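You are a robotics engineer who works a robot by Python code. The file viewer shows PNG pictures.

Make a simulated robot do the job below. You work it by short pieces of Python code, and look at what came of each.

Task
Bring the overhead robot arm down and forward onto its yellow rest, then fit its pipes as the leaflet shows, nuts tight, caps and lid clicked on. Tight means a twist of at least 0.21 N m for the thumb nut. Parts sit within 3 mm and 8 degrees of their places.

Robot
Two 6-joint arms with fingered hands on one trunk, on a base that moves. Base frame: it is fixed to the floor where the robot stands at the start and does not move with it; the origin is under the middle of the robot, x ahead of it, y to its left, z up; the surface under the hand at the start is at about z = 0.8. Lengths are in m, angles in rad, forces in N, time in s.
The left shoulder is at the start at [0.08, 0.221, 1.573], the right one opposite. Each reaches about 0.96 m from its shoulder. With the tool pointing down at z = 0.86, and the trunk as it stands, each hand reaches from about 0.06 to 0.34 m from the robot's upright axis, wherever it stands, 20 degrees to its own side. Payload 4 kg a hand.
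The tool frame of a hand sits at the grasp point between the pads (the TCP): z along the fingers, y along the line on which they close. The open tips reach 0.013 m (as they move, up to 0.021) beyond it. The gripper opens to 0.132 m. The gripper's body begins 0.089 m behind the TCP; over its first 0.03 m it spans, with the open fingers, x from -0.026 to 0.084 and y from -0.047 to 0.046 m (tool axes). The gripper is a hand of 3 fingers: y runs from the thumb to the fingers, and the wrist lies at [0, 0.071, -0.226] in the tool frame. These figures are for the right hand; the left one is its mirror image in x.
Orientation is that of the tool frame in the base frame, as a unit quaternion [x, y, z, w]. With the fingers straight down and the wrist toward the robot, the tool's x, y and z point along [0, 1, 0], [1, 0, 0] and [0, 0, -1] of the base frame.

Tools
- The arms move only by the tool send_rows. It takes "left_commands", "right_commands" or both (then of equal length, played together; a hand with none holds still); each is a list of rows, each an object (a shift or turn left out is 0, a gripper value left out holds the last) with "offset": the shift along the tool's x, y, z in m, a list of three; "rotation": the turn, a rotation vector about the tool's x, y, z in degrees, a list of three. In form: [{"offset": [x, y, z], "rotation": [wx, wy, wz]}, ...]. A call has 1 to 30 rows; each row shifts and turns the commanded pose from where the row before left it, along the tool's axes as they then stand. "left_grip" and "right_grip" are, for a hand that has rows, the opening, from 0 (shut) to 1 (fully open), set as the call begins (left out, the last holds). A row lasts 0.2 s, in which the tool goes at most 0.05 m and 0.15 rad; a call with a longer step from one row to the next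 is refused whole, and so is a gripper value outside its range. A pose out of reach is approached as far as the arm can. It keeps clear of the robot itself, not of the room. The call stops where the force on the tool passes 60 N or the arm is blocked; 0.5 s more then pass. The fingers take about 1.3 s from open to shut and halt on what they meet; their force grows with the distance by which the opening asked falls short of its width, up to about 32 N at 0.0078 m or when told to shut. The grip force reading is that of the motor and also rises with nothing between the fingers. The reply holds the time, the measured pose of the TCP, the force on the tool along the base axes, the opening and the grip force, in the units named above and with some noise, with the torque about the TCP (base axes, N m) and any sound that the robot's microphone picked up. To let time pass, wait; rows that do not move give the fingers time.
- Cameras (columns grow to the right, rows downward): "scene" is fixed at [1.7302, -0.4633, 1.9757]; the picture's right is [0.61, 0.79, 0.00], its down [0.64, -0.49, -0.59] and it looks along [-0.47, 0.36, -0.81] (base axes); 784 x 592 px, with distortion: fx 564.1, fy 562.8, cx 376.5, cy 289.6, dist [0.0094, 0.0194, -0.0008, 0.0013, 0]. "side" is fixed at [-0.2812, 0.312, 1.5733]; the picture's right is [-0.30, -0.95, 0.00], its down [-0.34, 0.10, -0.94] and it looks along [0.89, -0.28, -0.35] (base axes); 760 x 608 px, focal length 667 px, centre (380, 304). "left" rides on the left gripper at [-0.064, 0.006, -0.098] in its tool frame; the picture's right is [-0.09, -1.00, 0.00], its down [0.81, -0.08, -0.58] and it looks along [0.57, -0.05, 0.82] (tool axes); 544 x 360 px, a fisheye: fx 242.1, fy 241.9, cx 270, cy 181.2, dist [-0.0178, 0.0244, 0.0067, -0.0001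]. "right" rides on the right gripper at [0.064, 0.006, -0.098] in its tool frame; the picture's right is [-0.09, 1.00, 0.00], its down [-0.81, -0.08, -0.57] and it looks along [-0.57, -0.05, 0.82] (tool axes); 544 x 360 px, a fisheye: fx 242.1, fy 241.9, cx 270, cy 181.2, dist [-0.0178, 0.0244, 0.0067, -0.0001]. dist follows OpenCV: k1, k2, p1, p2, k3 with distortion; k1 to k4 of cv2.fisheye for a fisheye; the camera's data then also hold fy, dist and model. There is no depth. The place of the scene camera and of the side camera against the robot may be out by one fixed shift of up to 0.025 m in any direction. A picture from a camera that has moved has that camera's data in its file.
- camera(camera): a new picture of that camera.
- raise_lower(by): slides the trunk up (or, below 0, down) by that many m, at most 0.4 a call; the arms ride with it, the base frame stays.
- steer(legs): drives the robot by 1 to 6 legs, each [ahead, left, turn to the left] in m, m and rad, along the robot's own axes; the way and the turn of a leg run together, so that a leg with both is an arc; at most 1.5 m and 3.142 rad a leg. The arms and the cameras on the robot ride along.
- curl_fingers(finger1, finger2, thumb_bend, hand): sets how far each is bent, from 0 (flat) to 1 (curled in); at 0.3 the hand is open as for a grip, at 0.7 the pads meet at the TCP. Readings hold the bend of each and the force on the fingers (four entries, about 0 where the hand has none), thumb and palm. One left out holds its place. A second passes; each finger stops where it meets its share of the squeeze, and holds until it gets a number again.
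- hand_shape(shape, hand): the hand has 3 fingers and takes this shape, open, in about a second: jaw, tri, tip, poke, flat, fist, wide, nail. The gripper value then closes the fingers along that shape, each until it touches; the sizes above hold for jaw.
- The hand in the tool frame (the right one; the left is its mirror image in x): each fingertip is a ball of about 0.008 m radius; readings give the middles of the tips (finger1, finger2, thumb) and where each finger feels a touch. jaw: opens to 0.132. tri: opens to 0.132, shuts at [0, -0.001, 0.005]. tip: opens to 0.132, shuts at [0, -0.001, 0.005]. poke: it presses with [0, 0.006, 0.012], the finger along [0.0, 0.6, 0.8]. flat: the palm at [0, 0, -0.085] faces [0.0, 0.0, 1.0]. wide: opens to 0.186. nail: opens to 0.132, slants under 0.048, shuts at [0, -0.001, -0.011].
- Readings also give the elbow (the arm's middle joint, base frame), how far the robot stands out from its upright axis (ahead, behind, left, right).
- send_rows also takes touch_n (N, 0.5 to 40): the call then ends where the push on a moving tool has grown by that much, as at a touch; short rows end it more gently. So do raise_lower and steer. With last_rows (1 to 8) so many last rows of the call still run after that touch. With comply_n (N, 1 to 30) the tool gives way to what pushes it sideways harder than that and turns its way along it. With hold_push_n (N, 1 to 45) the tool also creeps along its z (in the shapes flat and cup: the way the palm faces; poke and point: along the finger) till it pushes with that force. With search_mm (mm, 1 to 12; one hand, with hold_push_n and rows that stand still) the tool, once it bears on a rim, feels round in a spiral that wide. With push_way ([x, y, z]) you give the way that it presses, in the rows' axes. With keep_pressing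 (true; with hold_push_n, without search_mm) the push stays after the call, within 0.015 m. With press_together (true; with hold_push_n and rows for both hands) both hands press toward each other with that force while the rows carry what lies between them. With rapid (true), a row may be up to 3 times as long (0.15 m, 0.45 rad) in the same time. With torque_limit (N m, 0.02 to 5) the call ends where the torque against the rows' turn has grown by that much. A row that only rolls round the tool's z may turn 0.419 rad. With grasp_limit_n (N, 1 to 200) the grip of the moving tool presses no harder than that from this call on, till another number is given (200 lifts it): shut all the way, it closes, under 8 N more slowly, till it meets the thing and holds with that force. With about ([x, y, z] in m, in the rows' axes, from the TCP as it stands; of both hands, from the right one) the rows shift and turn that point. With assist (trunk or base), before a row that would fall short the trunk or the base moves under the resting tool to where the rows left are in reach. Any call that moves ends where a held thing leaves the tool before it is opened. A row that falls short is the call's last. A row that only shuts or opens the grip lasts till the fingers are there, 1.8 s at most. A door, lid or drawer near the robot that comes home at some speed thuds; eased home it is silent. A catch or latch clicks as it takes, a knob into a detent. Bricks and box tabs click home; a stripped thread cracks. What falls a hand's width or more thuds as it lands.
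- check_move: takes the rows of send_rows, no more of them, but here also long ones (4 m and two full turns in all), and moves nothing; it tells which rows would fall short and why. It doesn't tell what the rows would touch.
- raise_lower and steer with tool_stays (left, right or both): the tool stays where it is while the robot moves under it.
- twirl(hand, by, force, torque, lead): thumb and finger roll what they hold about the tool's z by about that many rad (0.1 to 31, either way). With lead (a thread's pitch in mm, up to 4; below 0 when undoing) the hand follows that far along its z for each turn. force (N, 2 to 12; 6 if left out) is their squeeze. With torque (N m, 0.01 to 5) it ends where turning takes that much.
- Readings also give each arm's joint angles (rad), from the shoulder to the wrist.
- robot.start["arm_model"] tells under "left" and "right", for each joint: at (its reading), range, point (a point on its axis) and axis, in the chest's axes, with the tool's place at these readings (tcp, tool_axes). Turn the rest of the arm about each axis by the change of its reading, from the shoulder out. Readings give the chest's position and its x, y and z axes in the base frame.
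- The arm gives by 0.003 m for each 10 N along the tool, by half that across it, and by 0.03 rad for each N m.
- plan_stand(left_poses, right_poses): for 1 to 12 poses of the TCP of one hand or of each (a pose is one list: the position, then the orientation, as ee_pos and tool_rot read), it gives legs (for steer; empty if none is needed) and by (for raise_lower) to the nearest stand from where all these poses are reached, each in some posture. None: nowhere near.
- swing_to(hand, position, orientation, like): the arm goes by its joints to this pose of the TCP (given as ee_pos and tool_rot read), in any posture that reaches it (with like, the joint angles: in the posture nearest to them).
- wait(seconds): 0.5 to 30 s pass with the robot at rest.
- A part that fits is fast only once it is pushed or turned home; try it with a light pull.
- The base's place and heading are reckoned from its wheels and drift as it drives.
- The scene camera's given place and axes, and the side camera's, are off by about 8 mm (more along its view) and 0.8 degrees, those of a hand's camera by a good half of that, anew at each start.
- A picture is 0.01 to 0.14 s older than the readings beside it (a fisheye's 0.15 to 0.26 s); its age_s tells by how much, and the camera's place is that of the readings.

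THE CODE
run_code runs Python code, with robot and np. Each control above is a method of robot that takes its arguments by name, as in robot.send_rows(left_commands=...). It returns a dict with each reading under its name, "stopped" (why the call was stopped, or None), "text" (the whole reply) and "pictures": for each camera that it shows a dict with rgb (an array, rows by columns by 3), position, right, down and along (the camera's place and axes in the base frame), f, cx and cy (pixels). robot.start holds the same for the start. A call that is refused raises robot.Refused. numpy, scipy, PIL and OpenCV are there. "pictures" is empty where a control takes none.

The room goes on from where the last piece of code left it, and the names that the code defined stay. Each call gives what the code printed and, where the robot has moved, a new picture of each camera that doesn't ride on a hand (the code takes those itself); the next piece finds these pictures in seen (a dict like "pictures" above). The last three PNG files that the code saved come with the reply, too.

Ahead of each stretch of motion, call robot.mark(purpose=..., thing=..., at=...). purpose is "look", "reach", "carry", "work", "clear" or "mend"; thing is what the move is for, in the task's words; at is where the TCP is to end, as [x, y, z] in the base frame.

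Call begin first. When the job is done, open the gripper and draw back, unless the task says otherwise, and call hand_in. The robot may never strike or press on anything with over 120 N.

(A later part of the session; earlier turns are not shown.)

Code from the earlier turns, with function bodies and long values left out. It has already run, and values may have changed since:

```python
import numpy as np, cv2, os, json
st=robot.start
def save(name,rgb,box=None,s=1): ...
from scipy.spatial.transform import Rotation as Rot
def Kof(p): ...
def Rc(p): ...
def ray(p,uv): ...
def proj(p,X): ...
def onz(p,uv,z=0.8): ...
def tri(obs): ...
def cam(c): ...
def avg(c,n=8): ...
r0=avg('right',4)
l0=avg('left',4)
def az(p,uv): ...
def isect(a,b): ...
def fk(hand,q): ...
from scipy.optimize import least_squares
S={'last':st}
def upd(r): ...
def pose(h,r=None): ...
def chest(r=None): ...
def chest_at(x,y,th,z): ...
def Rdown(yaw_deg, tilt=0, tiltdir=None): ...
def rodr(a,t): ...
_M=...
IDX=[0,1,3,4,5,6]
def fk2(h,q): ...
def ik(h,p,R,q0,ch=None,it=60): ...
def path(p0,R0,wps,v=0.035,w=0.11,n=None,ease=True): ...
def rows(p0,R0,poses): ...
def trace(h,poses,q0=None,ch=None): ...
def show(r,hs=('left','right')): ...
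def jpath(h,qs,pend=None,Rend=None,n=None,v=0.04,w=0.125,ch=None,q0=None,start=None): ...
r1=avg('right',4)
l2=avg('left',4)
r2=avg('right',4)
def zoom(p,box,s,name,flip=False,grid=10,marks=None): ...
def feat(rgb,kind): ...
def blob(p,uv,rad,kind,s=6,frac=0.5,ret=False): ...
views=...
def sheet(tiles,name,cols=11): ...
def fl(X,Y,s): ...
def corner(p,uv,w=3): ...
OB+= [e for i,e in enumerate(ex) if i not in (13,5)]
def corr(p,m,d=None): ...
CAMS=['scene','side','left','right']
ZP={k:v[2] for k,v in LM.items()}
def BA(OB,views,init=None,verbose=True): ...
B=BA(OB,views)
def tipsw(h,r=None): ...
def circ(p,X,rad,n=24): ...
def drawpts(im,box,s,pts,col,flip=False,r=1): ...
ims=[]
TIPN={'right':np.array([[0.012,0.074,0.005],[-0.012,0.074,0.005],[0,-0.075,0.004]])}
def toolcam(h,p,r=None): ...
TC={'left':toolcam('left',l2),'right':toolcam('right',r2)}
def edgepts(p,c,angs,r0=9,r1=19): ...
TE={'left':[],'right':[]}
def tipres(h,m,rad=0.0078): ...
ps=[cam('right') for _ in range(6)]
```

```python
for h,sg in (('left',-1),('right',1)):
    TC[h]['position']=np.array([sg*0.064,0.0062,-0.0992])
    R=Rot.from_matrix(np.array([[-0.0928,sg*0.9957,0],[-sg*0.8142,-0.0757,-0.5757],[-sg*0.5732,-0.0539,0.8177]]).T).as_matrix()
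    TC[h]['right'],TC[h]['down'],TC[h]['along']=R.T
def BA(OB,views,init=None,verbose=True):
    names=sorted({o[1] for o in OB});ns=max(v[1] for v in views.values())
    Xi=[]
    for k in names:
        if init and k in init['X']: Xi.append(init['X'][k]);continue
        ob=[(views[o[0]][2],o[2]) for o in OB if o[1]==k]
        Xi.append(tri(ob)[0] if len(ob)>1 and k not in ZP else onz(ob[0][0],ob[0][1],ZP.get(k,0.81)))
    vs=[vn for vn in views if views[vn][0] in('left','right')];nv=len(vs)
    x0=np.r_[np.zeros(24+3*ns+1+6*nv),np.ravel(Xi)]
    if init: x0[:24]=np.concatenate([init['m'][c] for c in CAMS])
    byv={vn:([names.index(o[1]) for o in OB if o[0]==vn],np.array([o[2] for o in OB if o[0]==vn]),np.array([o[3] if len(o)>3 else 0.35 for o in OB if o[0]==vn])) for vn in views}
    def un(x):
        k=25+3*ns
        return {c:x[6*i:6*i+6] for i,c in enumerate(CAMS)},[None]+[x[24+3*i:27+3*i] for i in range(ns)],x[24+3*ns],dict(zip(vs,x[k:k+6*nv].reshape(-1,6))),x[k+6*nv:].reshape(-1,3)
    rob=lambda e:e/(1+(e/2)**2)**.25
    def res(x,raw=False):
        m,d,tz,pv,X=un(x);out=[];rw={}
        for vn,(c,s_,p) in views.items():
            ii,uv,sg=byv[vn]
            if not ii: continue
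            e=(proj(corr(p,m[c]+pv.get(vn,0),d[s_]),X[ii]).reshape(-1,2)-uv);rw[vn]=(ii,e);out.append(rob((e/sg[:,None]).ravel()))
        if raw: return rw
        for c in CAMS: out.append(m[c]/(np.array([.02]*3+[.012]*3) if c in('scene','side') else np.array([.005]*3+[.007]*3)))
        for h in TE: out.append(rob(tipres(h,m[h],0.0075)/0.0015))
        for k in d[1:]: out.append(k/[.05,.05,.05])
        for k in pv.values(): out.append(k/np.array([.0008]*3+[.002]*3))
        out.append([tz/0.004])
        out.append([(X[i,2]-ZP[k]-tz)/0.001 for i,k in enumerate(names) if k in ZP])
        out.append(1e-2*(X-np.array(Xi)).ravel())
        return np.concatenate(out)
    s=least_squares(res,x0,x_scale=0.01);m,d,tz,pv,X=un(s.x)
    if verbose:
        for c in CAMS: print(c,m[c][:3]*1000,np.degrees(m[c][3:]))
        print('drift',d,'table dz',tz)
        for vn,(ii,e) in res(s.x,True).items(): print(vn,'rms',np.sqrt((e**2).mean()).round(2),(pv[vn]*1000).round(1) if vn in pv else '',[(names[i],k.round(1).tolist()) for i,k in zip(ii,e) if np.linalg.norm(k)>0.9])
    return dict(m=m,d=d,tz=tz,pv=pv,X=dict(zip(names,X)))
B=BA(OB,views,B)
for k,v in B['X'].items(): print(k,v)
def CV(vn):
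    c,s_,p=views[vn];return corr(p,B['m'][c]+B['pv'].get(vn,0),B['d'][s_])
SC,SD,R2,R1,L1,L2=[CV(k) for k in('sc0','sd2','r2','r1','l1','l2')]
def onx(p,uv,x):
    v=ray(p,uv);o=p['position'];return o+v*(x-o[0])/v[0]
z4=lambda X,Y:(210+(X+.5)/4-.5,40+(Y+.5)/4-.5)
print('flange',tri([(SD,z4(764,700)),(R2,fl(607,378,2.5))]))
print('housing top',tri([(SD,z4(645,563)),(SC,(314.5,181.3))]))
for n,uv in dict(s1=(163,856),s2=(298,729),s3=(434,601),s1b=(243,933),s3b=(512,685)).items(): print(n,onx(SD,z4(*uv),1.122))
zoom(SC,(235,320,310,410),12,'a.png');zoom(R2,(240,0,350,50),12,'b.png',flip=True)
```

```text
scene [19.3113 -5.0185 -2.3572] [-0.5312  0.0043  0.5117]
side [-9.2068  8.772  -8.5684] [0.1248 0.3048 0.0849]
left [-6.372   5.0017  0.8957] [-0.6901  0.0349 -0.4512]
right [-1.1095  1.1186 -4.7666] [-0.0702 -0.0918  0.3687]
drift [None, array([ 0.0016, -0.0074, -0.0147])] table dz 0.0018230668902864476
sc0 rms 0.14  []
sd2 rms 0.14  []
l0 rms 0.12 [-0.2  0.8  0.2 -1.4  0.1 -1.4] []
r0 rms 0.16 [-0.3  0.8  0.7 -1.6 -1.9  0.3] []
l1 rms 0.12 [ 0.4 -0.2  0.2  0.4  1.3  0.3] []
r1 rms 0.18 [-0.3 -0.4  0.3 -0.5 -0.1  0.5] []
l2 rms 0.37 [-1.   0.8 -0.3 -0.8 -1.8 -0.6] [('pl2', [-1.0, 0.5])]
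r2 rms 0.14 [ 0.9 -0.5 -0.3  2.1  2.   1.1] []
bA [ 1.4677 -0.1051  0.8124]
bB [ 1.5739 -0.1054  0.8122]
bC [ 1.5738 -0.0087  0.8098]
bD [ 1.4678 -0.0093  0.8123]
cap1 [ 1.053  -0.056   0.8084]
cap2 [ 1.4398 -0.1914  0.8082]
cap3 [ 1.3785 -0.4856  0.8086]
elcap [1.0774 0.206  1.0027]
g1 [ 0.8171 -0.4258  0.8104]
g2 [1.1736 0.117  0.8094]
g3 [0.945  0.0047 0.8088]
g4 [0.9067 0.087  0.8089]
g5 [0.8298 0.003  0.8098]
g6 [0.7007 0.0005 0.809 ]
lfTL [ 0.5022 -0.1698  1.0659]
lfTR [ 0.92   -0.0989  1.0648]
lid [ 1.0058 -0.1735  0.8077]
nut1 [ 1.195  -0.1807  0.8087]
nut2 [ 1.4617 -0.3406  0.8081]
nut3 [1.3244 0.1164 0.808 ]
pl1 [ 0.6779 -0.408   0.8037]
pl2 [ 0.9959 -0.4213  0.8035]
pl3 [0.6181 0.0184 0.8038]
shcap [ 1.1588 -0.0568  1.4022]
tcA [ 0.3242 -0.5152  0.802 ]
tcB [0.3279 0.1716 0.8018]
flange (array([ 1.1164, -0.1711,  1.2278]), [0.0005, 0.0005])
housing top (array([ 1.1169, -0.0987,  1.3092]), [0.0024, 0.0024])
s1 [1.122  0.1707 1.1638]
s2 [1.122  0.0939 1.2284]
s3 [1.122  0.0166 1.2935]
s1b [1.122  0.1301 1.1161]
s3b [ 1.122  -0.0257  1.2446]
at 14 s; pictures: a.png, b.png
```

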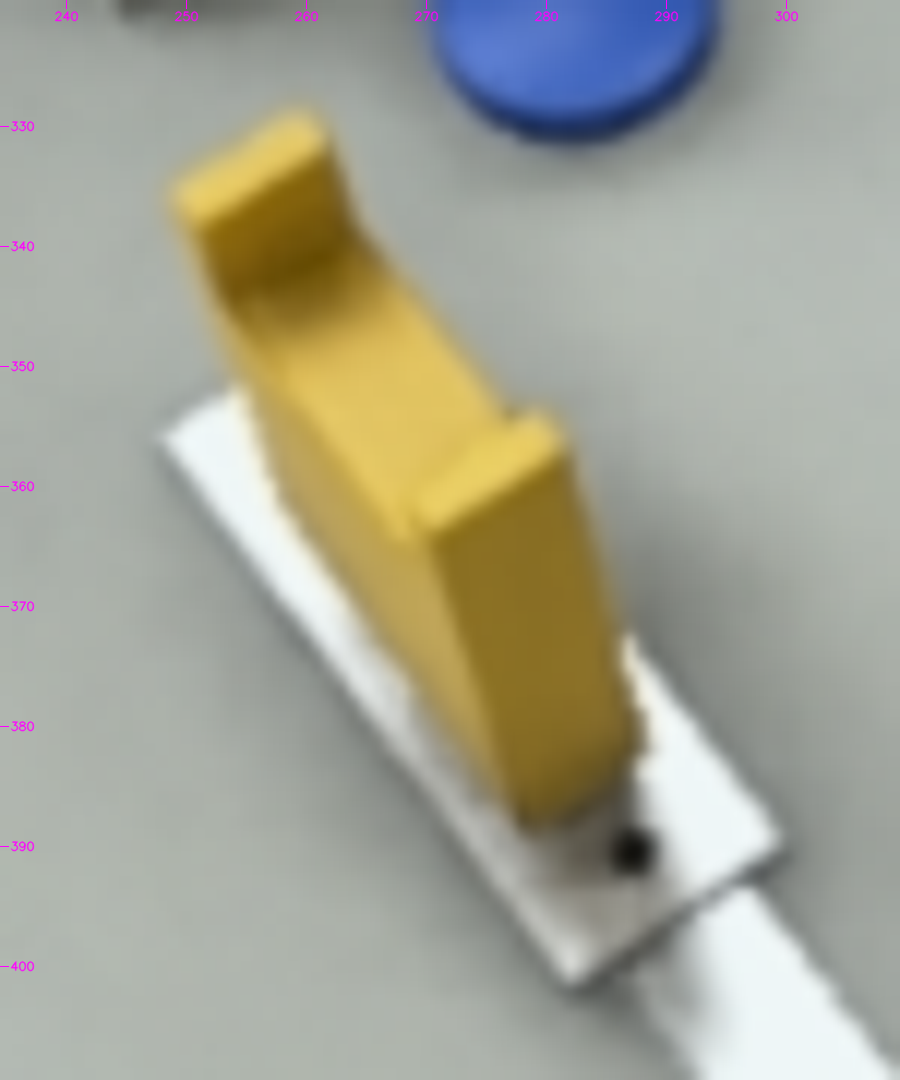

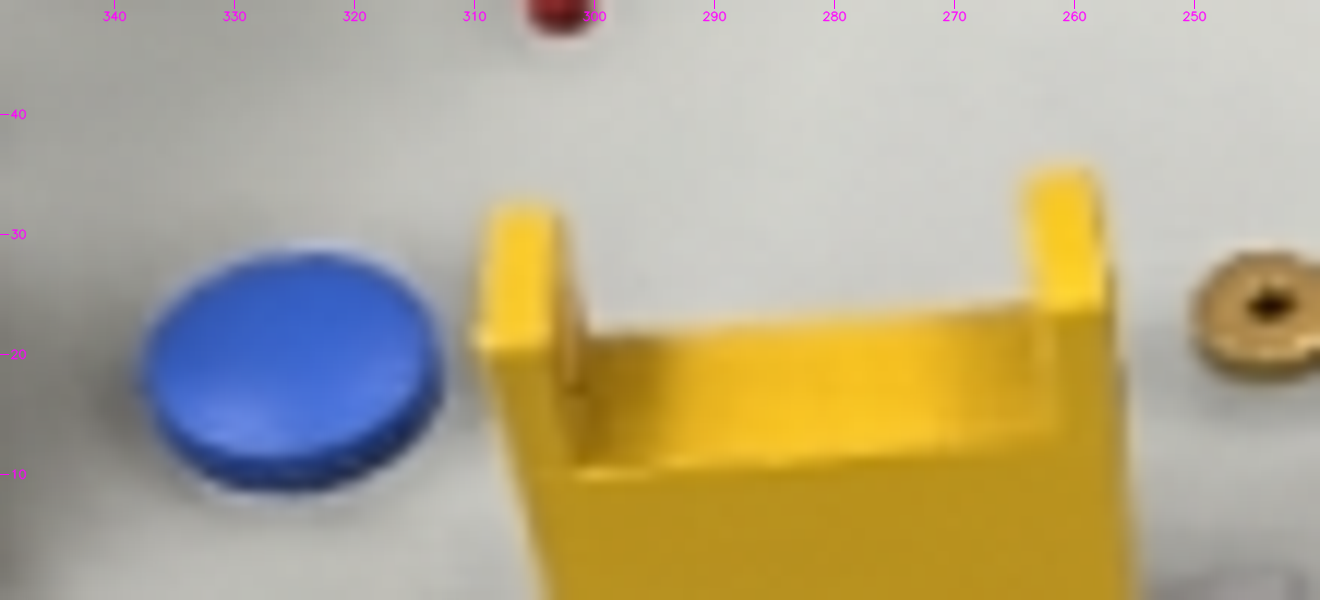

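```python
a12=lambda X,Y:(235+(X+.5)/12-.5,320+(Y+.5)/12-.5)
b12=lambda X,Y:(240+((1319-X)+.5)/12-.5,((599-Y)+.5)/12-.5)
print('earL',tri([(SC,a12(250,168)),(R2,b12(520,275))]),'earR',tri([(SC,a12(490,472)),(R2,b12(1065,240))]))
print('saddle front-left',tri([(SC,a12(228,303)),(R2,b12(580,476))]),'front-right',tri([(SC,a12(402,533)),(R2,b12(1055,438))]))
for vn,p in (('SD',SD),('R1',R1)):
    pass
sh=B['X']['shcap'][1:];el=B['X']['elcap'][1:]
print('L1',np.linalg.norm(el-sh),'angle from vertical',np.degrees(np.arctan2(el[0]-sh[0],sh[1]-el[1])))
xa=1.117
pts={n:onx(SD,z4(*uv),xa)[1:] for n,uv in dict(s1=(163,856),s2=(298,729),s3=(434,601),fl=(764,700),top=(645,563),tubeA=(130,1075),tubeB=(203,1135),tubeC=(612,615),tubeD=(692,678)).items()}
u=pts['s3']-pts['s1'];u/=np.linalg.norm(u);nrm=np.array([u[1],-u[0]]);print('forearm elev',np.degrees(np.arctan2(u[1],-u[0])),u,nrm)
for n,q in pts.items(): print(n,q,'along',((q-el)@u).round(4),'up',((q-el)@nrm).round(4))
print('housing width',[ (onx.__name__,) ] and np.linalg.norm(np.cross(ray(R2,fl(566,300,2.5)),np.array([xa,-0.14,1.265])-R2['position'])),np.linalg.norm(np.cross(ray(R2,fl(645,300,2.5)),np.array([xa,-0.14,1.265])-R2['position'])))
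def ony(p,uv,y):
    v=ray(p,uv);o=p['position'];return o+v*(y-o[1])/v[1]
for n,uv,y in [('upperL',(665,260),-0.03),('upperR',(732,260),-0.03),('shL',(640,170),-0.057),('shTop',(700,117),-0.057),('shBot',(700,219),-0.057),('baseR',(860,150),-0.057),('baseBot',(815,222),-0.08),('elL',(600,535),0.206),('elR',(743,520),0.206),('foreL',(598,450),0.02),('foreR',(653,450),0.02),('hL',(566,300),-0.14),('hR',(645,300),-0.14)]:
    print(n,ony(R2,fl(*uv,2.5),y))
```

```text
earL (array([ 1.0752, -0.2665,  0.9292]), [0.0001, 0.0001]) earR (array([ 1.1541, -0.2654,  0.927 ]), [0.0003, 0.0003])
saddle front-left (array([ 1.079 , -0.2799,  0.8979]), [0.0012, 0.0012]) front-right (array([ 1.1468, -0.2833,  0.906 ]), [0.0042, 0.0042])
L1 0.4781984666393603 angle from vertical 33.34067055565411
forearm elev 40.09894990471138 [-0.7649  0.6441] [0.6441 0.7649]
s1 [0.1712 1.1652] along 0.1313 up 0.1019
s2 [0.0947 1.2296] along 0.2313 up 0.1019
s3 [0.0177 1.2945] along 0.332 up 0.1019
fl [-0.1714  1.2272] along 0.4333 up -0.0713
top [-0.1011  1.3086] along 0.432 up 0.0361
tubeA [0.1976 1.0418] along 0.0316 up 0.0245
tubeB [0.1599 1.0013] along 0.0344 up -0.0308
tubeC [-0.082  1.281] along 0.3996 up 0.0273
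tubeD [-0.1284  1.2427] along 0.4104 up -0.0318
housing width 0.03388137535305903 0.0332285436859459
upperL [ 1.1684 -0.03    1.3234]
upperR [ 1.229  -0.03    1.3197]
shL [ 1.1515 -0.057   1.4026]
shTop [ 1.2077 -0.057   1.4506]
shBot [ 1.1999 -0.057   1.3542]
baseR [ 1.3536 -0.057   1.4184]
baseBot [ 1.2953 -0.08    1.3439]
elL [1.0627 0.206  0.9989]
elR [1.2582 0.206  1.0015]
foreL [1.089  0.02   1.1474]
foreR [1.1439 0.02   1.1425]
hL [ 1.0898 -0.14    1.2858]
hR [ 1.1465 -0.14    1.2805]
at 14 s; pictures: none, as the robot has not moved
```

```python
BL=tri([(SC,(143.8,235)),(L2,fl(482,703,2.5)),(CV('r0'),(220,71))]);BR=tri([(SC,(245,320.5)),(L2,fl(968,670,2.5))]);print(BL,BR)
TL,TR=B['X']['lfTL'],B['X']['lfTR'];BL=BL[0];BR=BR[0]
ex_=((TR-TL)+(BR-BL))/2;ey_=((BL-TL)+(BR-TR))/2;o_=(TL+TR+BL+BR)/4-ex_/2-ey_/2;print(np.linalg.norm(ex_),np.linalg.norm(ey_))
def warp(p,o,ex,ey,W,H):
    a,b=np.meshgrid((np.arange(W)+.5)/W,(np.arange(H)+.5)/H)
    X=o+a[...,None]*ex+b[...,None]*ey;uv=proj(p,X.reshape(-1,3)).reshape(H,W,2).astype(np.float32)
    return cv2.remap(p['rgb'],uv[...,0],uv[...,1],cv2.INTER_CUBIC)
def leaf(p,a0,a1,b0,b1,s=4000):
    return warp(p,o_+a0*ex_+b0*ey_,(a1-a0)*ex_,(b1-b0)*ey_,int((a1-a0)*np.linalg.norm(ex_)*s),int((b1-b0)*np.linalg.norm(ey_)*s))
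save('a.png',np.vstack([leaf(p,0.6,1,0.68,1,5000) for p in (R2,L2,SC)]))
save('b.png',np.vstack([leaf(p,0.0,0.62,0.68,1,4500) for p in (CV('r0'),L2,R2)]))
```

```text
(array([ 0.5303, -0.3218,  0.804 ]), [0.0006, 0.0015, 0.001]) (array([ 0.9483, -0.2462,  0.8047]), [0.0005, 0.0005])
0.42423249453481576 0.3021710836533604
at 14 s; pictures: a.png, b.png
```

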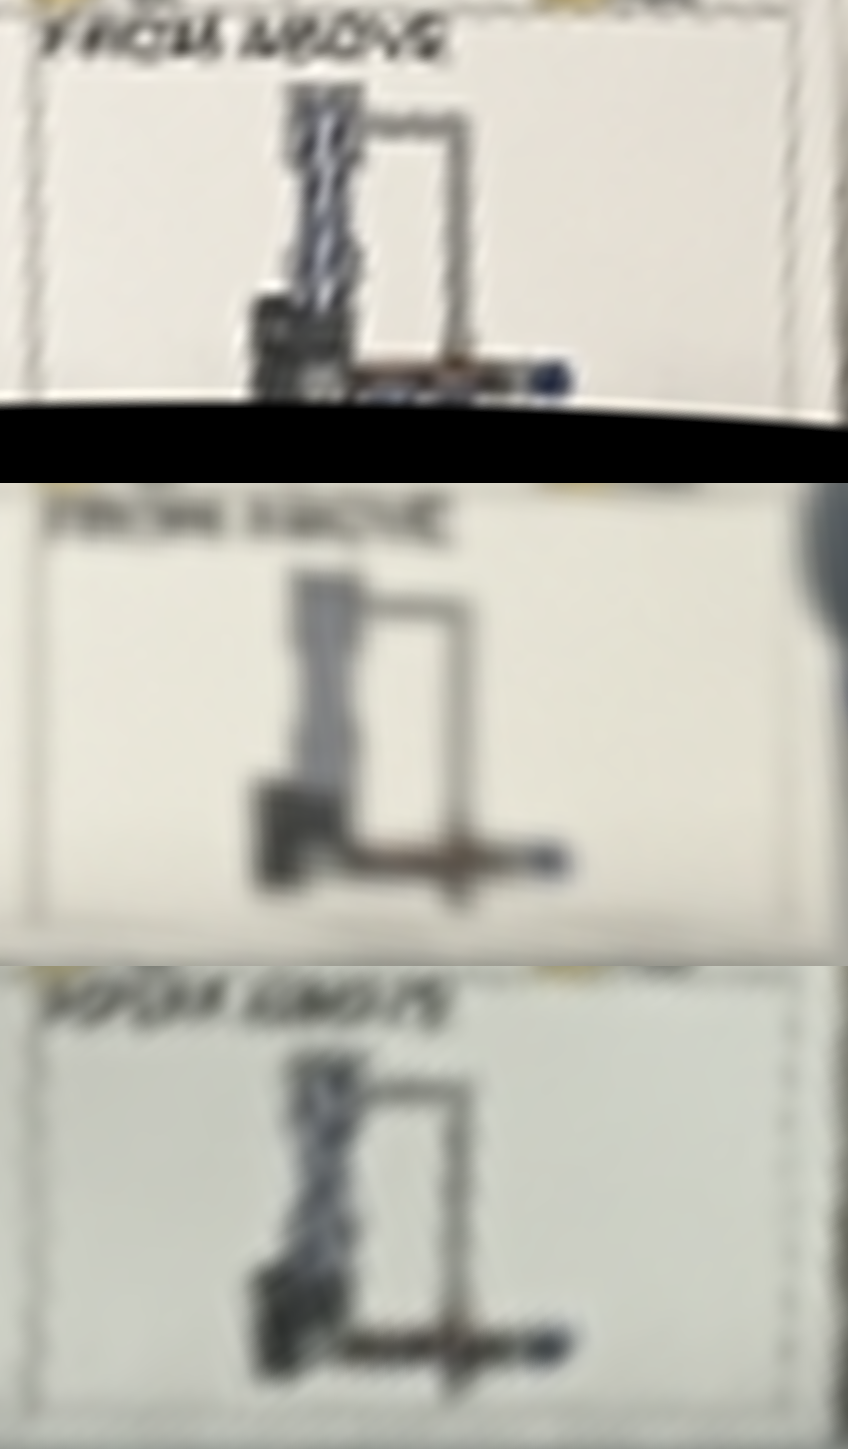

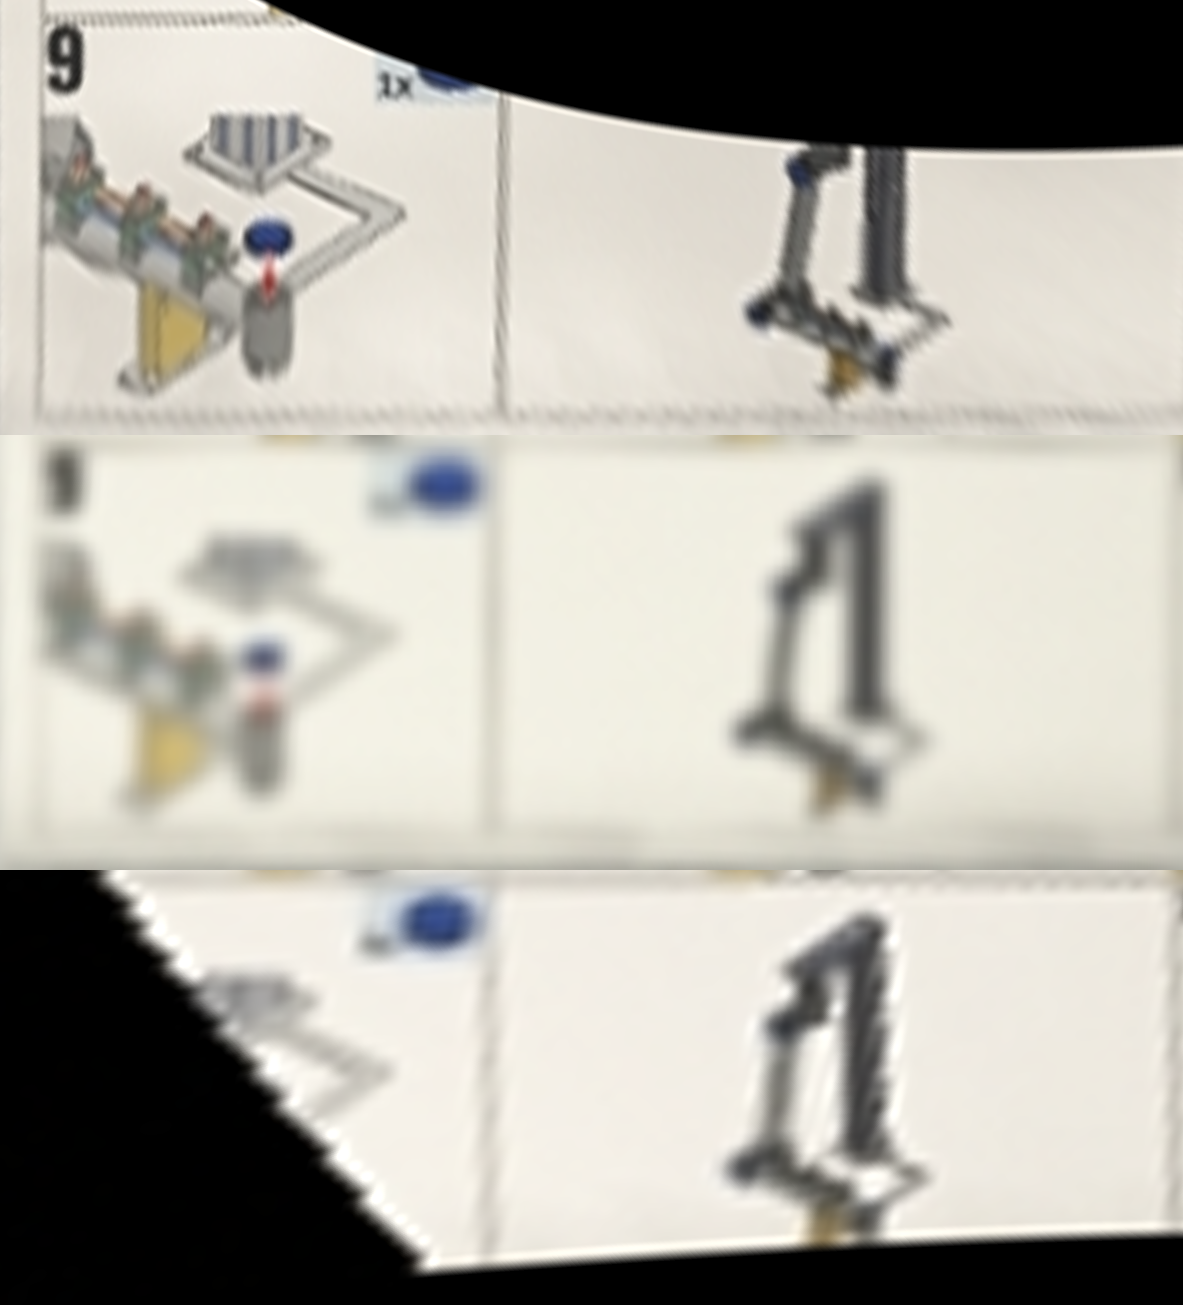

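```python
def ortho(p,c,z,half=0.045,s=3000,grid=True,label=None):
    hx,hy=(half,half) if np.isscalar(half) else half
    W,H=int(2*hx*s),int(2*hy*s);im=warp(p,np.array([c[0]-hx,c[1]+hy,z]),np.array([2*hx,0,0]),np.array([0,-2*hy,0]),W,H)
    if grid:
        for i in range(-30,31):
            for j in range(-30,31):
                X,Y=W/2+i*.01*s-.5,H/2-j*.01*s-.5
                if 0<=X<W and 0<=Y<H: cv2.circle(im,(int(round(X)),int(round(Y))),2 if i==j==0 else 1,(255,0,255),-1)
    if label: cv2.putText(im,label,(2,12),0,0.45,(255,0,0),1,cv2.LINE_AA)
    return im
X=B['X'];R0_,L0_=CV('r0'),CV('l0')
T=[]
for k,vs,z in [('g1',(SC,R0_,L2,R1),.816),('pl1',(SC,R0_,L2,SD),.807),('g4',(SC,L0_,R1,SD),.812),('g3',(SC,L1,R2,SD),.812),('g6',(L1,SD),.812),('g5',(R1,SD),.816),('g2',(SC,R2),.816),('pl2',(SC,L2),.807),('pl3',(SC,SD),.807),('nut1',(SC,R2),.813),('lid',(SC,R2),.812)]:
    for p in vs: T.append(ortho(p,X[k],z,0.04,3000,label=k))
sheet(T,'a.png',6)
T=[]
for k,vn,h in [('g3','sd2',18),('g2','sd2',18),('nut1','sd2',10),('cap1','sd2',8),('g4','r2',14),('nut1','r2',10),('cap2','r2',7),('g1','r0',24)]:
    p=CV(vn);b=proj(p,X[k]);T.append(cv2.resize(zoom(p,(b[0]-h,b[1]-h,b[0]+h,b[1]+h),12,None,grid=0,flip=vn[0]=='r'),(320,320),interpolation=cv2.INTER_AREA))
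sheet(T,'b.png',4)
```

```text
at 14 s; pictures: a.png, b.png
```

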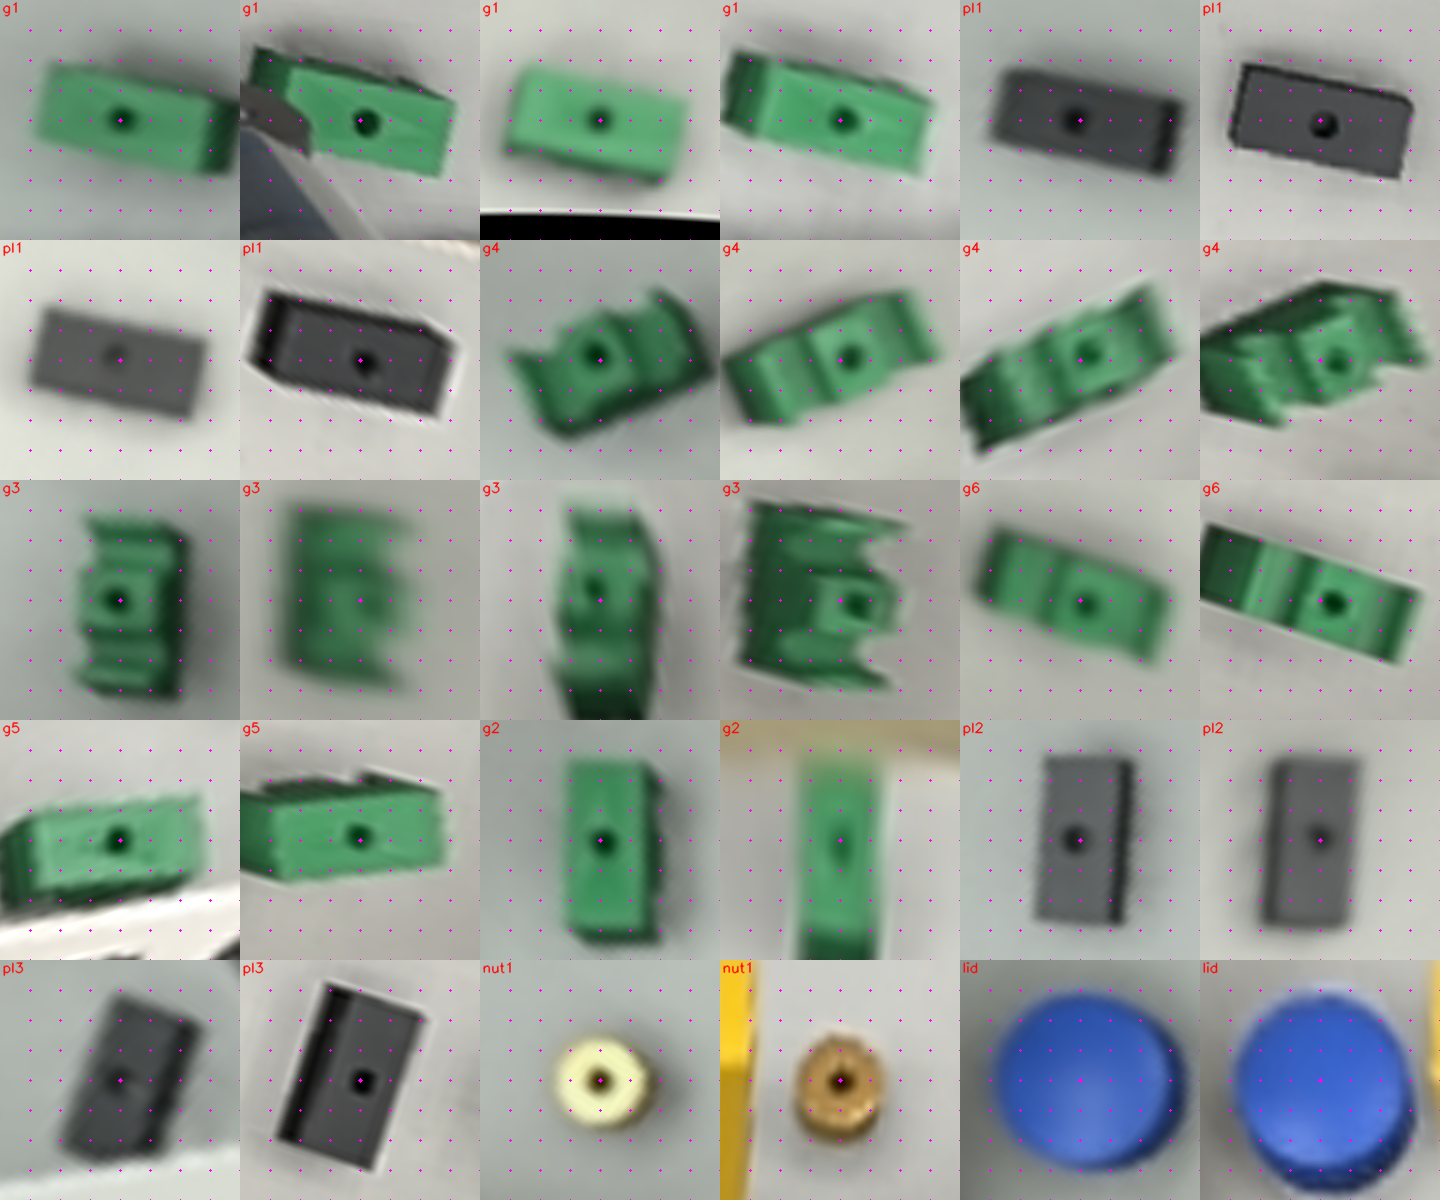

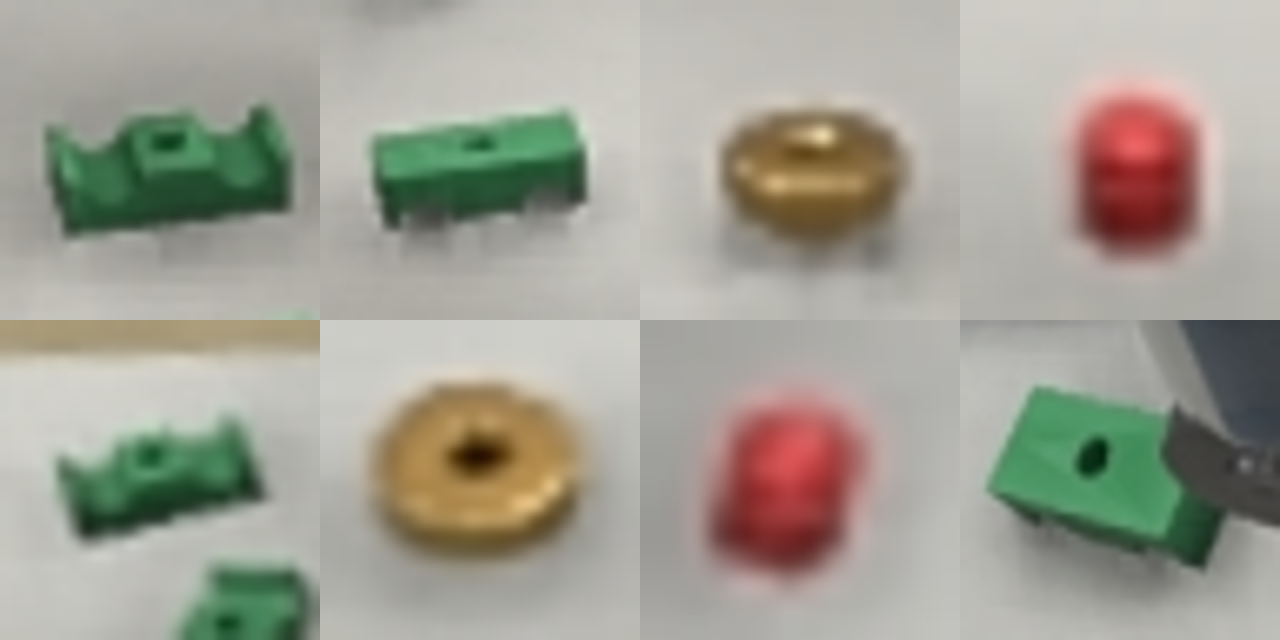

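```python
def segd(P,a,b):
    a=np.array(a,float);b=np.array(b,float);t=np.clip(((P-a)@(b-a))/((b-a)@(b-a)),0,1);return np.linalg.norm(P-(a+t[:,None]*(b-a)),axis=1)
def rectd(P,o,e1,e2):
    a=np.clip((P-o)@e1/(e1@e1),0,1);b=np.clip((P-o)@e2/(e2@e2),0,1);return np.linalg.norm(P-(o+a[:,None]*e1+b[:,None]*e2),axis=1)
CAPS={'upper':((1.2,-0.057,1.402),(1.2,0.02,0.93),.032),'sh':((1.185,-0.057,1.402),(1.3,-0.057,1.402),.052),'base':((1.295,-0.057,1.38),(1.295,-0.057,1.55),.062),
'beam':((1.25,-0.057,1.55),(1.55,-0.057,1.55),.05),'post':((1.521,-0.057,.8),(1.521,-0.057,1.55),.057),'elbow':((1.095,0.02,.93),(1.235,0.02,.93),.046),
'fore':((1.117,0.02,.93),(1.117,-0.413,.93),.03),'wr':((1.117,-0.413,.88),(1.117,-0.413,.95),.033),
's1':((1.117,-0.112,.95),(1.117,-0.112,1.03),.004),'s2':((1.117,-0.212,.95),(1.117,-0.212,1.03),.004),'s3':((1.117,-0.312,.95),(1.117,-0.312,1.03),.004),
'restL':((1.08,-0.266,.8),(1.08,-0.266,.92),.016),'restR':((1.15,-0.266,.8),(1.15,-0.266,.92),.016)}
print(onz(SD,[(381,431),(499,548),(404,447),(476,516)],0.803))
def body(h,p,R,pts=None,opening=0.05):
    sg=1 if h=='right' else -1;o=opening/2+0.008
    loc=[((0,0,-0.11),.047),((0,0.015,-0.14),.047),((0,0.035,-0.175),.045),((sg*0.064,0.006,-0.105),.022),((sg*0.04,0.006,-0.12),.025),
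         ((0.012,o,0.005),.008),((-0.012,o,0.005),.008),((0,-o,0.004),.008),((0.012,o+.022,-0.035),.014),((-0.012,o+.022,-0.035),.014),((0,-o-.022,-0.035),.014),((0,.04,-0.075),.025),((0,-.04,-0.075),.016)]
    P=[p+R@np.array(a) for a,_ in loc];r=[b for _,b in loc];nm=['hand']*3+['cam']*2+['fing']*8
    if pts is not None:
        P.append(pts[5]);r.append(.056);nm.append('wrist')
        for t in np.linspace(0.15,0.85,6): P.append(pts[5]*(1-t)+pts[3]*t);r.append(.047);nm.append('fore')
        P.append(pts[3]);r.append(.068);nm.append('elbow')
        for t in np.linspace(0.15,1,6): P.append(pts[3]*(1-t)+pts[1]*t);r.append(.06);nm.append('upper')
    return np.array(P),np.array(r),nm
def clear(h,p,R,pts=None,opening=0.05,skip=()):
    P,r,nm=body(h,p,R,pts,opening);best=(9,'')
    D={k:segd(P,a,b)-c for k,(a,b,c) in CAPS.items() if k not in skip}
    D['leaf']=rectd(P,o_,ex_,ey_)-.003
    for k,(b_) in enumerate([(0.84,-0.075,0.803),(0.585,-0.12,0.803)]): D['sup%d'%k]=segd(P,b_,o_+ex_*(0.8,0.2)[k]+ey_*0.2)-.003
    tb=np.where(P[:,1]>-0.515,P[:,2]-0.802,np.hypot(P[:,1]+0.515,np.maximum(P[:,2]-0.802,0)));tb[5:13]=1;D['table']=tb
    for k,d in D.items():
        d=d-r;i=d.argmin()
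        if d[i]<best[0]: best=(round(float(d[i]),3),nm[i]+'-'+k)
    return best
def ikA(h,p,R,ch):
    """all closed-form-ish solutions via seeds"""
    cp,cR=ch;w=cR.T@(p+R@[0,0.071,-0.226]-cp);sh=np.array([0.074,0.221 if h=='left' else -0.22,0]);d=w-sh;L=np.linalg.norm(d)
    if L>0.716 or L<0.29: return []
    azm=np.arctan2(d[1],d[0]);out=[];sg=1 if h=='left' else -1
    l1,l2=0.377,0.344;q4=np.arccos(np.clip((L*L-l1*l1-l2*l2)/(2*l1*l2),-1,1));al=np.arccos(np.clip((L*L+l1*l1-l2*l2)/(2*l1*L),-1,1))
    for a,rr in ((azm,np.hypot(d[0],d[1])),((azm+2*np.pi)%(2*np.pi)-np.pi,-np.hypot(d[0],d[1]))):
        if abs(a)>1.86: continue
        q=np.array([sg*a,np.arctan2(rr,-d[2])-al-0.104,0,q4+0.211,0,0,0])
        _,R0,pts,axs=fk2(h,q);Rl=cR.T@R
        E=np.c_[np.cross(axs[5],axs[4]),axs[5],axs[4]];Mx=E.T@(Rl@R0.T)@E;s7=np.sign(axs[6]@axs[4])
        a1,a2,a3=Rot.from_matrix(Mx).as_euler('ZYZ')
        for e in ((a1,a2,a3),(a1+np.pi,-a2,a3+np.pi)):
            qq=q.copy();qq[4]=(e[0]+np.pi)%(2*np.pi)-np.pi;qq[5]=e[1];qq[6]=(s7*e[2]+np.pi)%(2*np.pi)-np.pi
            rg=_M[h][5];mg=np.minimum(qq-rg[:,0],rg[:,1]-qq)[IDX].min()
            if mg>0: out.append((qq,mg,fk2(h,qq)[2]@cR.T+cp))
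    return out
print(ikA('left',*pose('left'),chest())[0][0],S['last']['left_joint angles'],ikA('right',*pose('right'),chest())[0][0])
YAW=dict(g1=-12,pl1=-12,g4=21,g3=86,g6=-19,g5=6,g2=90,pl2=86,pl3=71)
X=B['X'];XA=1.117
def evalp(h,p,R,ch,skip=()):
    best=None
    for q,mg,pts in ikA(h,p,R,ch):
        if q[5]>0: continue
        c=clear(h,p,R,pts,skip=skip);sc_=min(c[0]*10,mg)
        if best is None or sc_>best[0]: best=(sc_,q,mg,c)
    return best
def report(ch,items):
    for k,p,yaws,skip in items:
        s=''
        for h in('left','right'):
            for y in yaws:
                b=evalp(h,np.array(p),Rdown(y),ch,skip)
                if b and b[0]>0.0: s+=f' | {h[0]} {y:.0f} m{b[2]:.2f} c{b[3][0]:.3f} q7={b[1][6]:.1f}'
        print(k,s)
wrap=lambda a:(a+180)%360-180
items=[(k,[X[k][0],X[k][1],0.815],[wrap(YAW[k]+90),wrap(YAW[k]-90)],()) for k in YAW]
items+=[('orange',[0.68,0.085,.815],[90,-90],()),('blue',[0.82,-0.487,.815],[90,-90],())]
items+=[(k,[X[k][0],X[k][1],0.815],[0,90,180,-90],()) for k in('nut1','nut2','nut3','cap1','cap2','cap3','lid')]
items+=[(f's{i+1}@{z}',[XA,-0.112-0.1*i,z],[0,90,180,-90],('s1','s2','s3','fore')) for i in range(3) for z in(0.98,1.06)]
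for stand in [(1.0,-0.6,1.40),(0.9,-0.55,1.45)]:
    print('STAND',stand);report(chest_at(stand[0],stand[1],np.pi/2,stand[2]),items)
```

```text
[[ 0.9099 -0.059   0.803 ]
 [ 0.5021 -0.1339  0.803 ]
 [ 0.8355 -0.0855  0.803 ]
 [ 0.5881 -0.1328  0.803 ]]
[-0.2274  0.1116  0.      2.0428  2.3392  1.8576  1.5835] [-0.234, 0.099, 0.0, 2.061, -0.806, -1.862, -1.555] [-0.106  -0.0139  0.      2.2628  2.3733  1.5426  1.7014]
STAND (1.0, -0.6, 1.4)
g1  | l -102 m0.17 c0.076 q7=-2.3 | r 78 m0.21 c0.015 q7=1.5 | r -102 m0.23 c0.031 q7=-1.5
pl1  | l -102 m0.32 c0.058 q7=1.7 | r 78 m0.39 c0.054 q7=1.5 | r -102 m0.37 c0.058 q7=-1.4
g4  | r -69 m0.06 c0.018 q7=-2.9
g3 
g6 
g5 
g2 
pl2  | l 176 m0.39 c0.027 q7=2.3 | r -4 m0.39 c0.015 q7=2.6
pl3 
orange 
blue  | r 90 m0.17 c0.023 q7=1.5 | r -90 m0.20 c0.042 q7=-1.6
nut1  | l 0 m0.01 c0.001 q7=-0.7 | r 0 m0.23 c0.001 q7=1.6
nut2  | r 180 m0.51 c0.076 q7=-2.3 | r -90 m0.54 c0.062 q7=2.0
nut3  | r -90 m0.11 c0.030 q7=2.9
cap1 
cap2  | r 180 m0.57 c0.053 q7=-2.0 | r -90 m0.62 c0.043 q7=2.4
cap3  | l 90 m0.47 c0.076 q7=1.3 | l -90 m0.24 c0.076 q7=-1.4 | r 90 m0.02 c0.076 q7=-1.1 | r 180 m0.29 c0.076 q7=-2.6 | r -90 m0.07 c0.053 q7=1.4
lid 
s1@0.98  | l 180 m0.35 c0.044 q7=2.3 | l -90 m0.43 c0.054 q7=-2.5 | r -90 m0.10 c0.026 q7=-2.9
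s1@1.06  | l 180 m0.18 c0.040 q7=2.4 | l -90 m0.24 c0.045 q7=-2.6 | r -90 m0.05 c0.013 q7=-3.0
s2@0.98  | l 180 m0.33 c0.045 q7=2.5 | l -90 m0.29 c0.039 q7=-2.4 | r -90 m0.13 c0.039 q7=-2.8
s2@1.06  | l 180 m0.14 c0.102 q7=2.6 | l -90 m0.11 c0.114 q7=-2.5
s3@0.98  | l 180 m0.35 c0.041 q7=2.6 | l -90 m0.16 c0.032 q7=-2.3
s3@1.06  | l 180 m0.13 c0.101 q7=2.7
STAND (0.9, -0.55, 1.45)
g1  | l -102 m0.09 c0.076 q7=-1.5 | r 78 m0.32 c0.045 q7=1.5 | r -102 m0.22 c0.037 q7=-1.4
pl1  | l -102 m0.10 c0.058 q7=-1.7 | r 78 m0.40 c0.054 q7=1.5 | r -102 m0.28 c0.058 q7=-1.4
g4 
g3  | r -4 m0.67 c0.006 q7=1.8
g6 
g5 
g2 
pl2  | l 176 m0.23 c0.027 q7=2.8 | r -4 m0.32 c0.015 q7=2.2
pl3 
orange 
blue  | l 90 m0.30 c0.076 q7=1.2 | r 90 m0.32 c0.045 q7=1.4 | r -90 m0.01 c0.036 q7=-1.4
nut1  | r 0 m0.13 c0.001 q7=1.2 | r -90 m0.29 c0.001 q7=2.7
nut2  | r 90 m0.10 c0.038 q7=-1.2 | r 180 m0.41 c0.049 q7=-2.6 | r -90 m0.47 c0.034 q7=1.7
nut3  | r -90 m0.43 c0.018 q7=2.6
cap1 
cap2  | r 180 m0.82 c0.030 q7=-2.2 | r -90 m0.78 c0.033 q7=2.0
cap3  | r 90 m0.31 c0.052 q7=-1.4
lid 
s1@0.98  | l 180 m0.58 c0.044 q7=2.4 | l -90 m0.50 c0.054 q7=-2.2
s1@1.06  | l 180 m0.41 c0.040 q7=2.5 | l -90 m0.33 c0.045 q7=-2.3
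s2@0.98  | l 180 m0.41 c0.045 q7=2.6 | l -90 m0.36 c0.039 q7=-2.1
s2@1.06  | l 180 m0.33 c0.102 q7=2.7 | l -90 m0.19 c0.114 q7=-2.3
s3@0.98  | l 180 m0.22 c0.041 q7=2.8 | l -90 m0.22 c0.032 q7=-2.0
s3@1.06  | l 180 m0.16 c0.101 q7=2.8 | l -90 m0.05 c0.085 q7=-2.2
at 14 s; pictures: none, as the robot has not moved
```

```python
import time
print('column FL corner',isect(az(SC,(211,148)),az(SD,(690,310))))
def colclear(x,y,th):
    c,s=np.cos(th),np.sin(th);pts=np.array([[-0.045,0.11],[-0.045,-0.11],[-0.12,-0.16],[-0.25,-0.16],[-0.25,0.11]])
    return -0.515-(y+pts[:,0]*s+pts[:,1]*c).max()
IT={k:(p,y,sk) for k,p,y,sk in items}
def bestfor(k,ch,hands=('left','right')):
    p,yaws,sk=IT[k];best=None
    for h in hands:
        for y in yaws:
            b=evalp(h,np.array(p),Rdown(y),ch,sk)
            if b and (best is None or b[0]>best[0]): best=(round(b[0],2),h[0],y,b[3])
    return best
t0=time.time();res=[]
for th in (45,60,75,90,105,120,135):
    y=-0.5
    while colclear(0,y,np.radians(th))<0.04: y-=0.005
    for x in np.arange(0.5,1.31,0.1):
        for z in (1.42,1.5,1.58):
            ch=chest_at(x,y,np.radians(th),z)
            sc_={k:bestfor(k,ch) for k in('g3','g4','g6','orange')}
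            res.append((min(v[0] if v else -1 for v in sc_.values()),th,round(x,2),round(y,3),z,sc_))
res.sort(key=lambda a:-a[0])
for a in res[:6]: print(a)
for k in('g3','g4','g6','orange'): print(k,max(((a[5][k][0],)+a[1:5]+(a[5][k],) for a in res if a[5][k]),key=lambda a:a[0]))
print(time.time()-t0)
for stand in [(1.05,0.48,1.36),(1.15,0.48,1.40)]:
    print('STAND',stand);report(chest_at(stand[0],stand[1],-np.pi/2,stand[2]),items)
```

```text
column FL corner [-0.084   0.1258]
(0.02, 45, np.float64(0.9), -0.605, 1.58, {'g3': (0.22, 'l', -4, (0.022, 'fore-leaf')), 'g4': (0.02, 'l', -69, (0.002, 'fore-leaf')), 'g6': (np.float64(0.39), 'l', 71, (0.059, 'fore-leaf')), 'orange': (0.12, 'l', -90, (0.012, 'fore-leaf'))})
(0.02, 135, np.float64(0.7), -0.605, 1.58, {'g3': (0.2, 'r', -4, (0.02, 'fore-leaf')), 'g4': (0.02, 'r', -69, (0.002, 'fore-leaf')), 'g6': (np.float64(0.38), 'r', 71, (0.058, 'fore-leaf')), 'orange': (0.13, 'r', -90, (0.013, 'fore-leaf'))})
(-0.0, 60, np.float64(0.9), -0.575, 1.58, {'g3': (-0.0, 'l', 176, (-0.0, 'fore-leaf')), 'g4': (0.11, 'l', -69, (0.011, 'fore-leaf')), 'g6': (np.float64(0.35), 'l', 71, (0.058, 'fore-leaf')), 'orange': (0.1, 'l', -90, (0.01, 'fore-leaf'))})
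(-0.01, 120, np.float64(0.6), -0.575, 1.58, {'g3': (-0.01, 'r', 176, (-0.001, 'fore-leaf')), 'g4': (0.1, 'r', -69, (0.01, 'fore-leaf')), 'g6': (np.float64(0.35), 'r', 71, (0.058, 'fore-leaf')), 'orange': (0.1, 'r', -90, (0.01, 'fore-leaf'))})
(-0.02, 90, np.float64(0.6), -0.51, 1.58, {'g3': (0.32, 'r', -4, (0.032, 'fore-leaf')), 'g4': (0.09, 'r', -69, (0.009, 'fore-leaf')), 'g6': (-0.02, 'l', -109, (-0.002, 'fore-leaf')), 'orange': (0.3, 'r', -90, (0.03, 'fore-leaf'))})
(-0.05, 45, np.float64(1.0), -0.605, 1.58, {'g3': (0.29, 'l', -4, (0.029, 'fore-leaf')), 'g4': (-0.05, 'l', -69, (-0.005, 'fore-leaf')), 'g6': (np.float64(0.05), 'l', -109, (0.02, 'wrist-leaf')), 'orange': (0.3, 'l', -90, (0.03, 'fore-leaf'))})
g3 (0.37, 135, np.float64(0.9), -0.605, 1.5, (0.37, 'r', -4, (0.037, 'wrist-elbow')))
g4 (0.39, 90, np.float64(1.1), -0.51, 1.42, (0.39, 'r', -69, (0.039, 'fore-leaf')))
g6 (np.float64(0.39), 45, np.float64(0.9), -0.605, 1.58, (np.float64(0.39), 'l', 71, (0.059, 'fore-leaf')))
orange (np.float64(0.46), 60, np.float64(0.6), -0.575, 1.58, (np.float64(0.46), 'l', -90, (0.048, 'fore-leaf')))
3.3260529041290283
STAND (1.05, 0.48, 1.36)
g1 
pl1 
g4  | l 111 m0.39 c0.076 q7=-1.9 | l -69 m0.00 c0.062 q7=1.3 | r 111 m0.03 c0.076 q7=3.0
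g3  | l -4 m0.58 c0.027 q7=2.1 | r 176 m0.34 c0.057 q7=1.9
g6  | l 71 m0.46 c0.076 q7=-2.2
g5  | l 96 m0.69 c0.020 q7=-2.0
g2 
pl2 
pl3  | r 161 m0.05 c0.076 q7=1.5 | r -19 m0.25 c0.075 q7=-1.7
orange  | l 90 m0.47 c0.076 q7=-1.7 | r 90 m0.42 c0.076 q7=2.6
blue 
nut1 
nut2 
nut3  | l 90 m0.13 c0.039 q7=2.9 | l 180 m0.19 c0.031 q7=-1.7 | r 90 m0.60 c0.038 q7=-2.0 | r 180 m0.50 c0.022 q7=2.5 | r -90 m0.09 c0.030 q7=1.0
cap1 
cap2  | l 180 m0.55 c0.033 q7=-1.7
cap3 
lid 
s1@0.98  | r 180 m0.27 c0.054 q7=2.2
s1@1.06  | r 180 m0.13 c0.045 q7=2.3
s2@0.98  | r 90 m0.32 c0.044 q7=-2.7 | r 180 m0.42 c0.045 q7=2.0
s2@1.06  | r 90 m0.27 c0.043 q7=-2.7 | r 180 m0.29 c0.117 q7=2.1
s3@0.98 
s3@1.06  | r 90 m0.31 c0.081 q7=-2.7
STAND (1.15, 0.48, 1.4)
g1 
pl1 
g4  | l 111 m0.51 c0.076 q7=-1.6 | l -69 m0.29 c0.062 q7=1.2 | r 111 m0.49 c0.076 q7=2.5
g3  | l -4 m0.83 c0.032 q7=2.1 | r 176 m0.27 c0.057 q7=1.6 | r -4 m0.14 c0.037 q7=-1.4
g6  | r 71 m0.12 c0.076 q7=2.9
g5  | r 96 m0.33 c0.020 q7=2.7
g2 
pl2 
pl3  | r 161 m0.11 c0.076 q7=1.2 | r -19 m0.49 c0.075 q7=-1.8
orange  | r 90 m0.70 c0.076 q7=2.3
blue 
nut1  | l 0 m0.65 c0.001 q7=1.6
nut2 
nut3  | l 0 m0.27 c0.033 q7=1.6 | l 90 m0.12 c0.039 q7=-2.9 | l 180 m0.07 c0.031 q7=-1.4 | r 90 m0.65 c0.038 q7=-2.0 | r 180 m0.64 c0.022 q7=2.4
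cap1 
cap2  | l 180 m0.53 c0.033 q7=-1.5
cap3 
lid 
s1@0.98  | r 180 m0.21 c0.054 q7=2.0
s1@1.06  | r 180 m0.06 c0.045 q7=2.2
s2@0.98  | r 0 m0.08 c0.007 q7=-1.3 | r 90 m0.18 c0.039 q7=-2.8 | r 180 m0.34 c0.045 q7=1.9
s2@1.06  | r 90 m0.14 c0.036 q7=-2.9 | r 180 m0.20 c0.107 q7=2.0
s3@0.98  | r 90 m0.19 c0.032 q7=-2.8
s3@1.06  | r 90 m0.15 c0.060 q7=-2.9
at 14 s; pictures: none, as the robot has not moved
```

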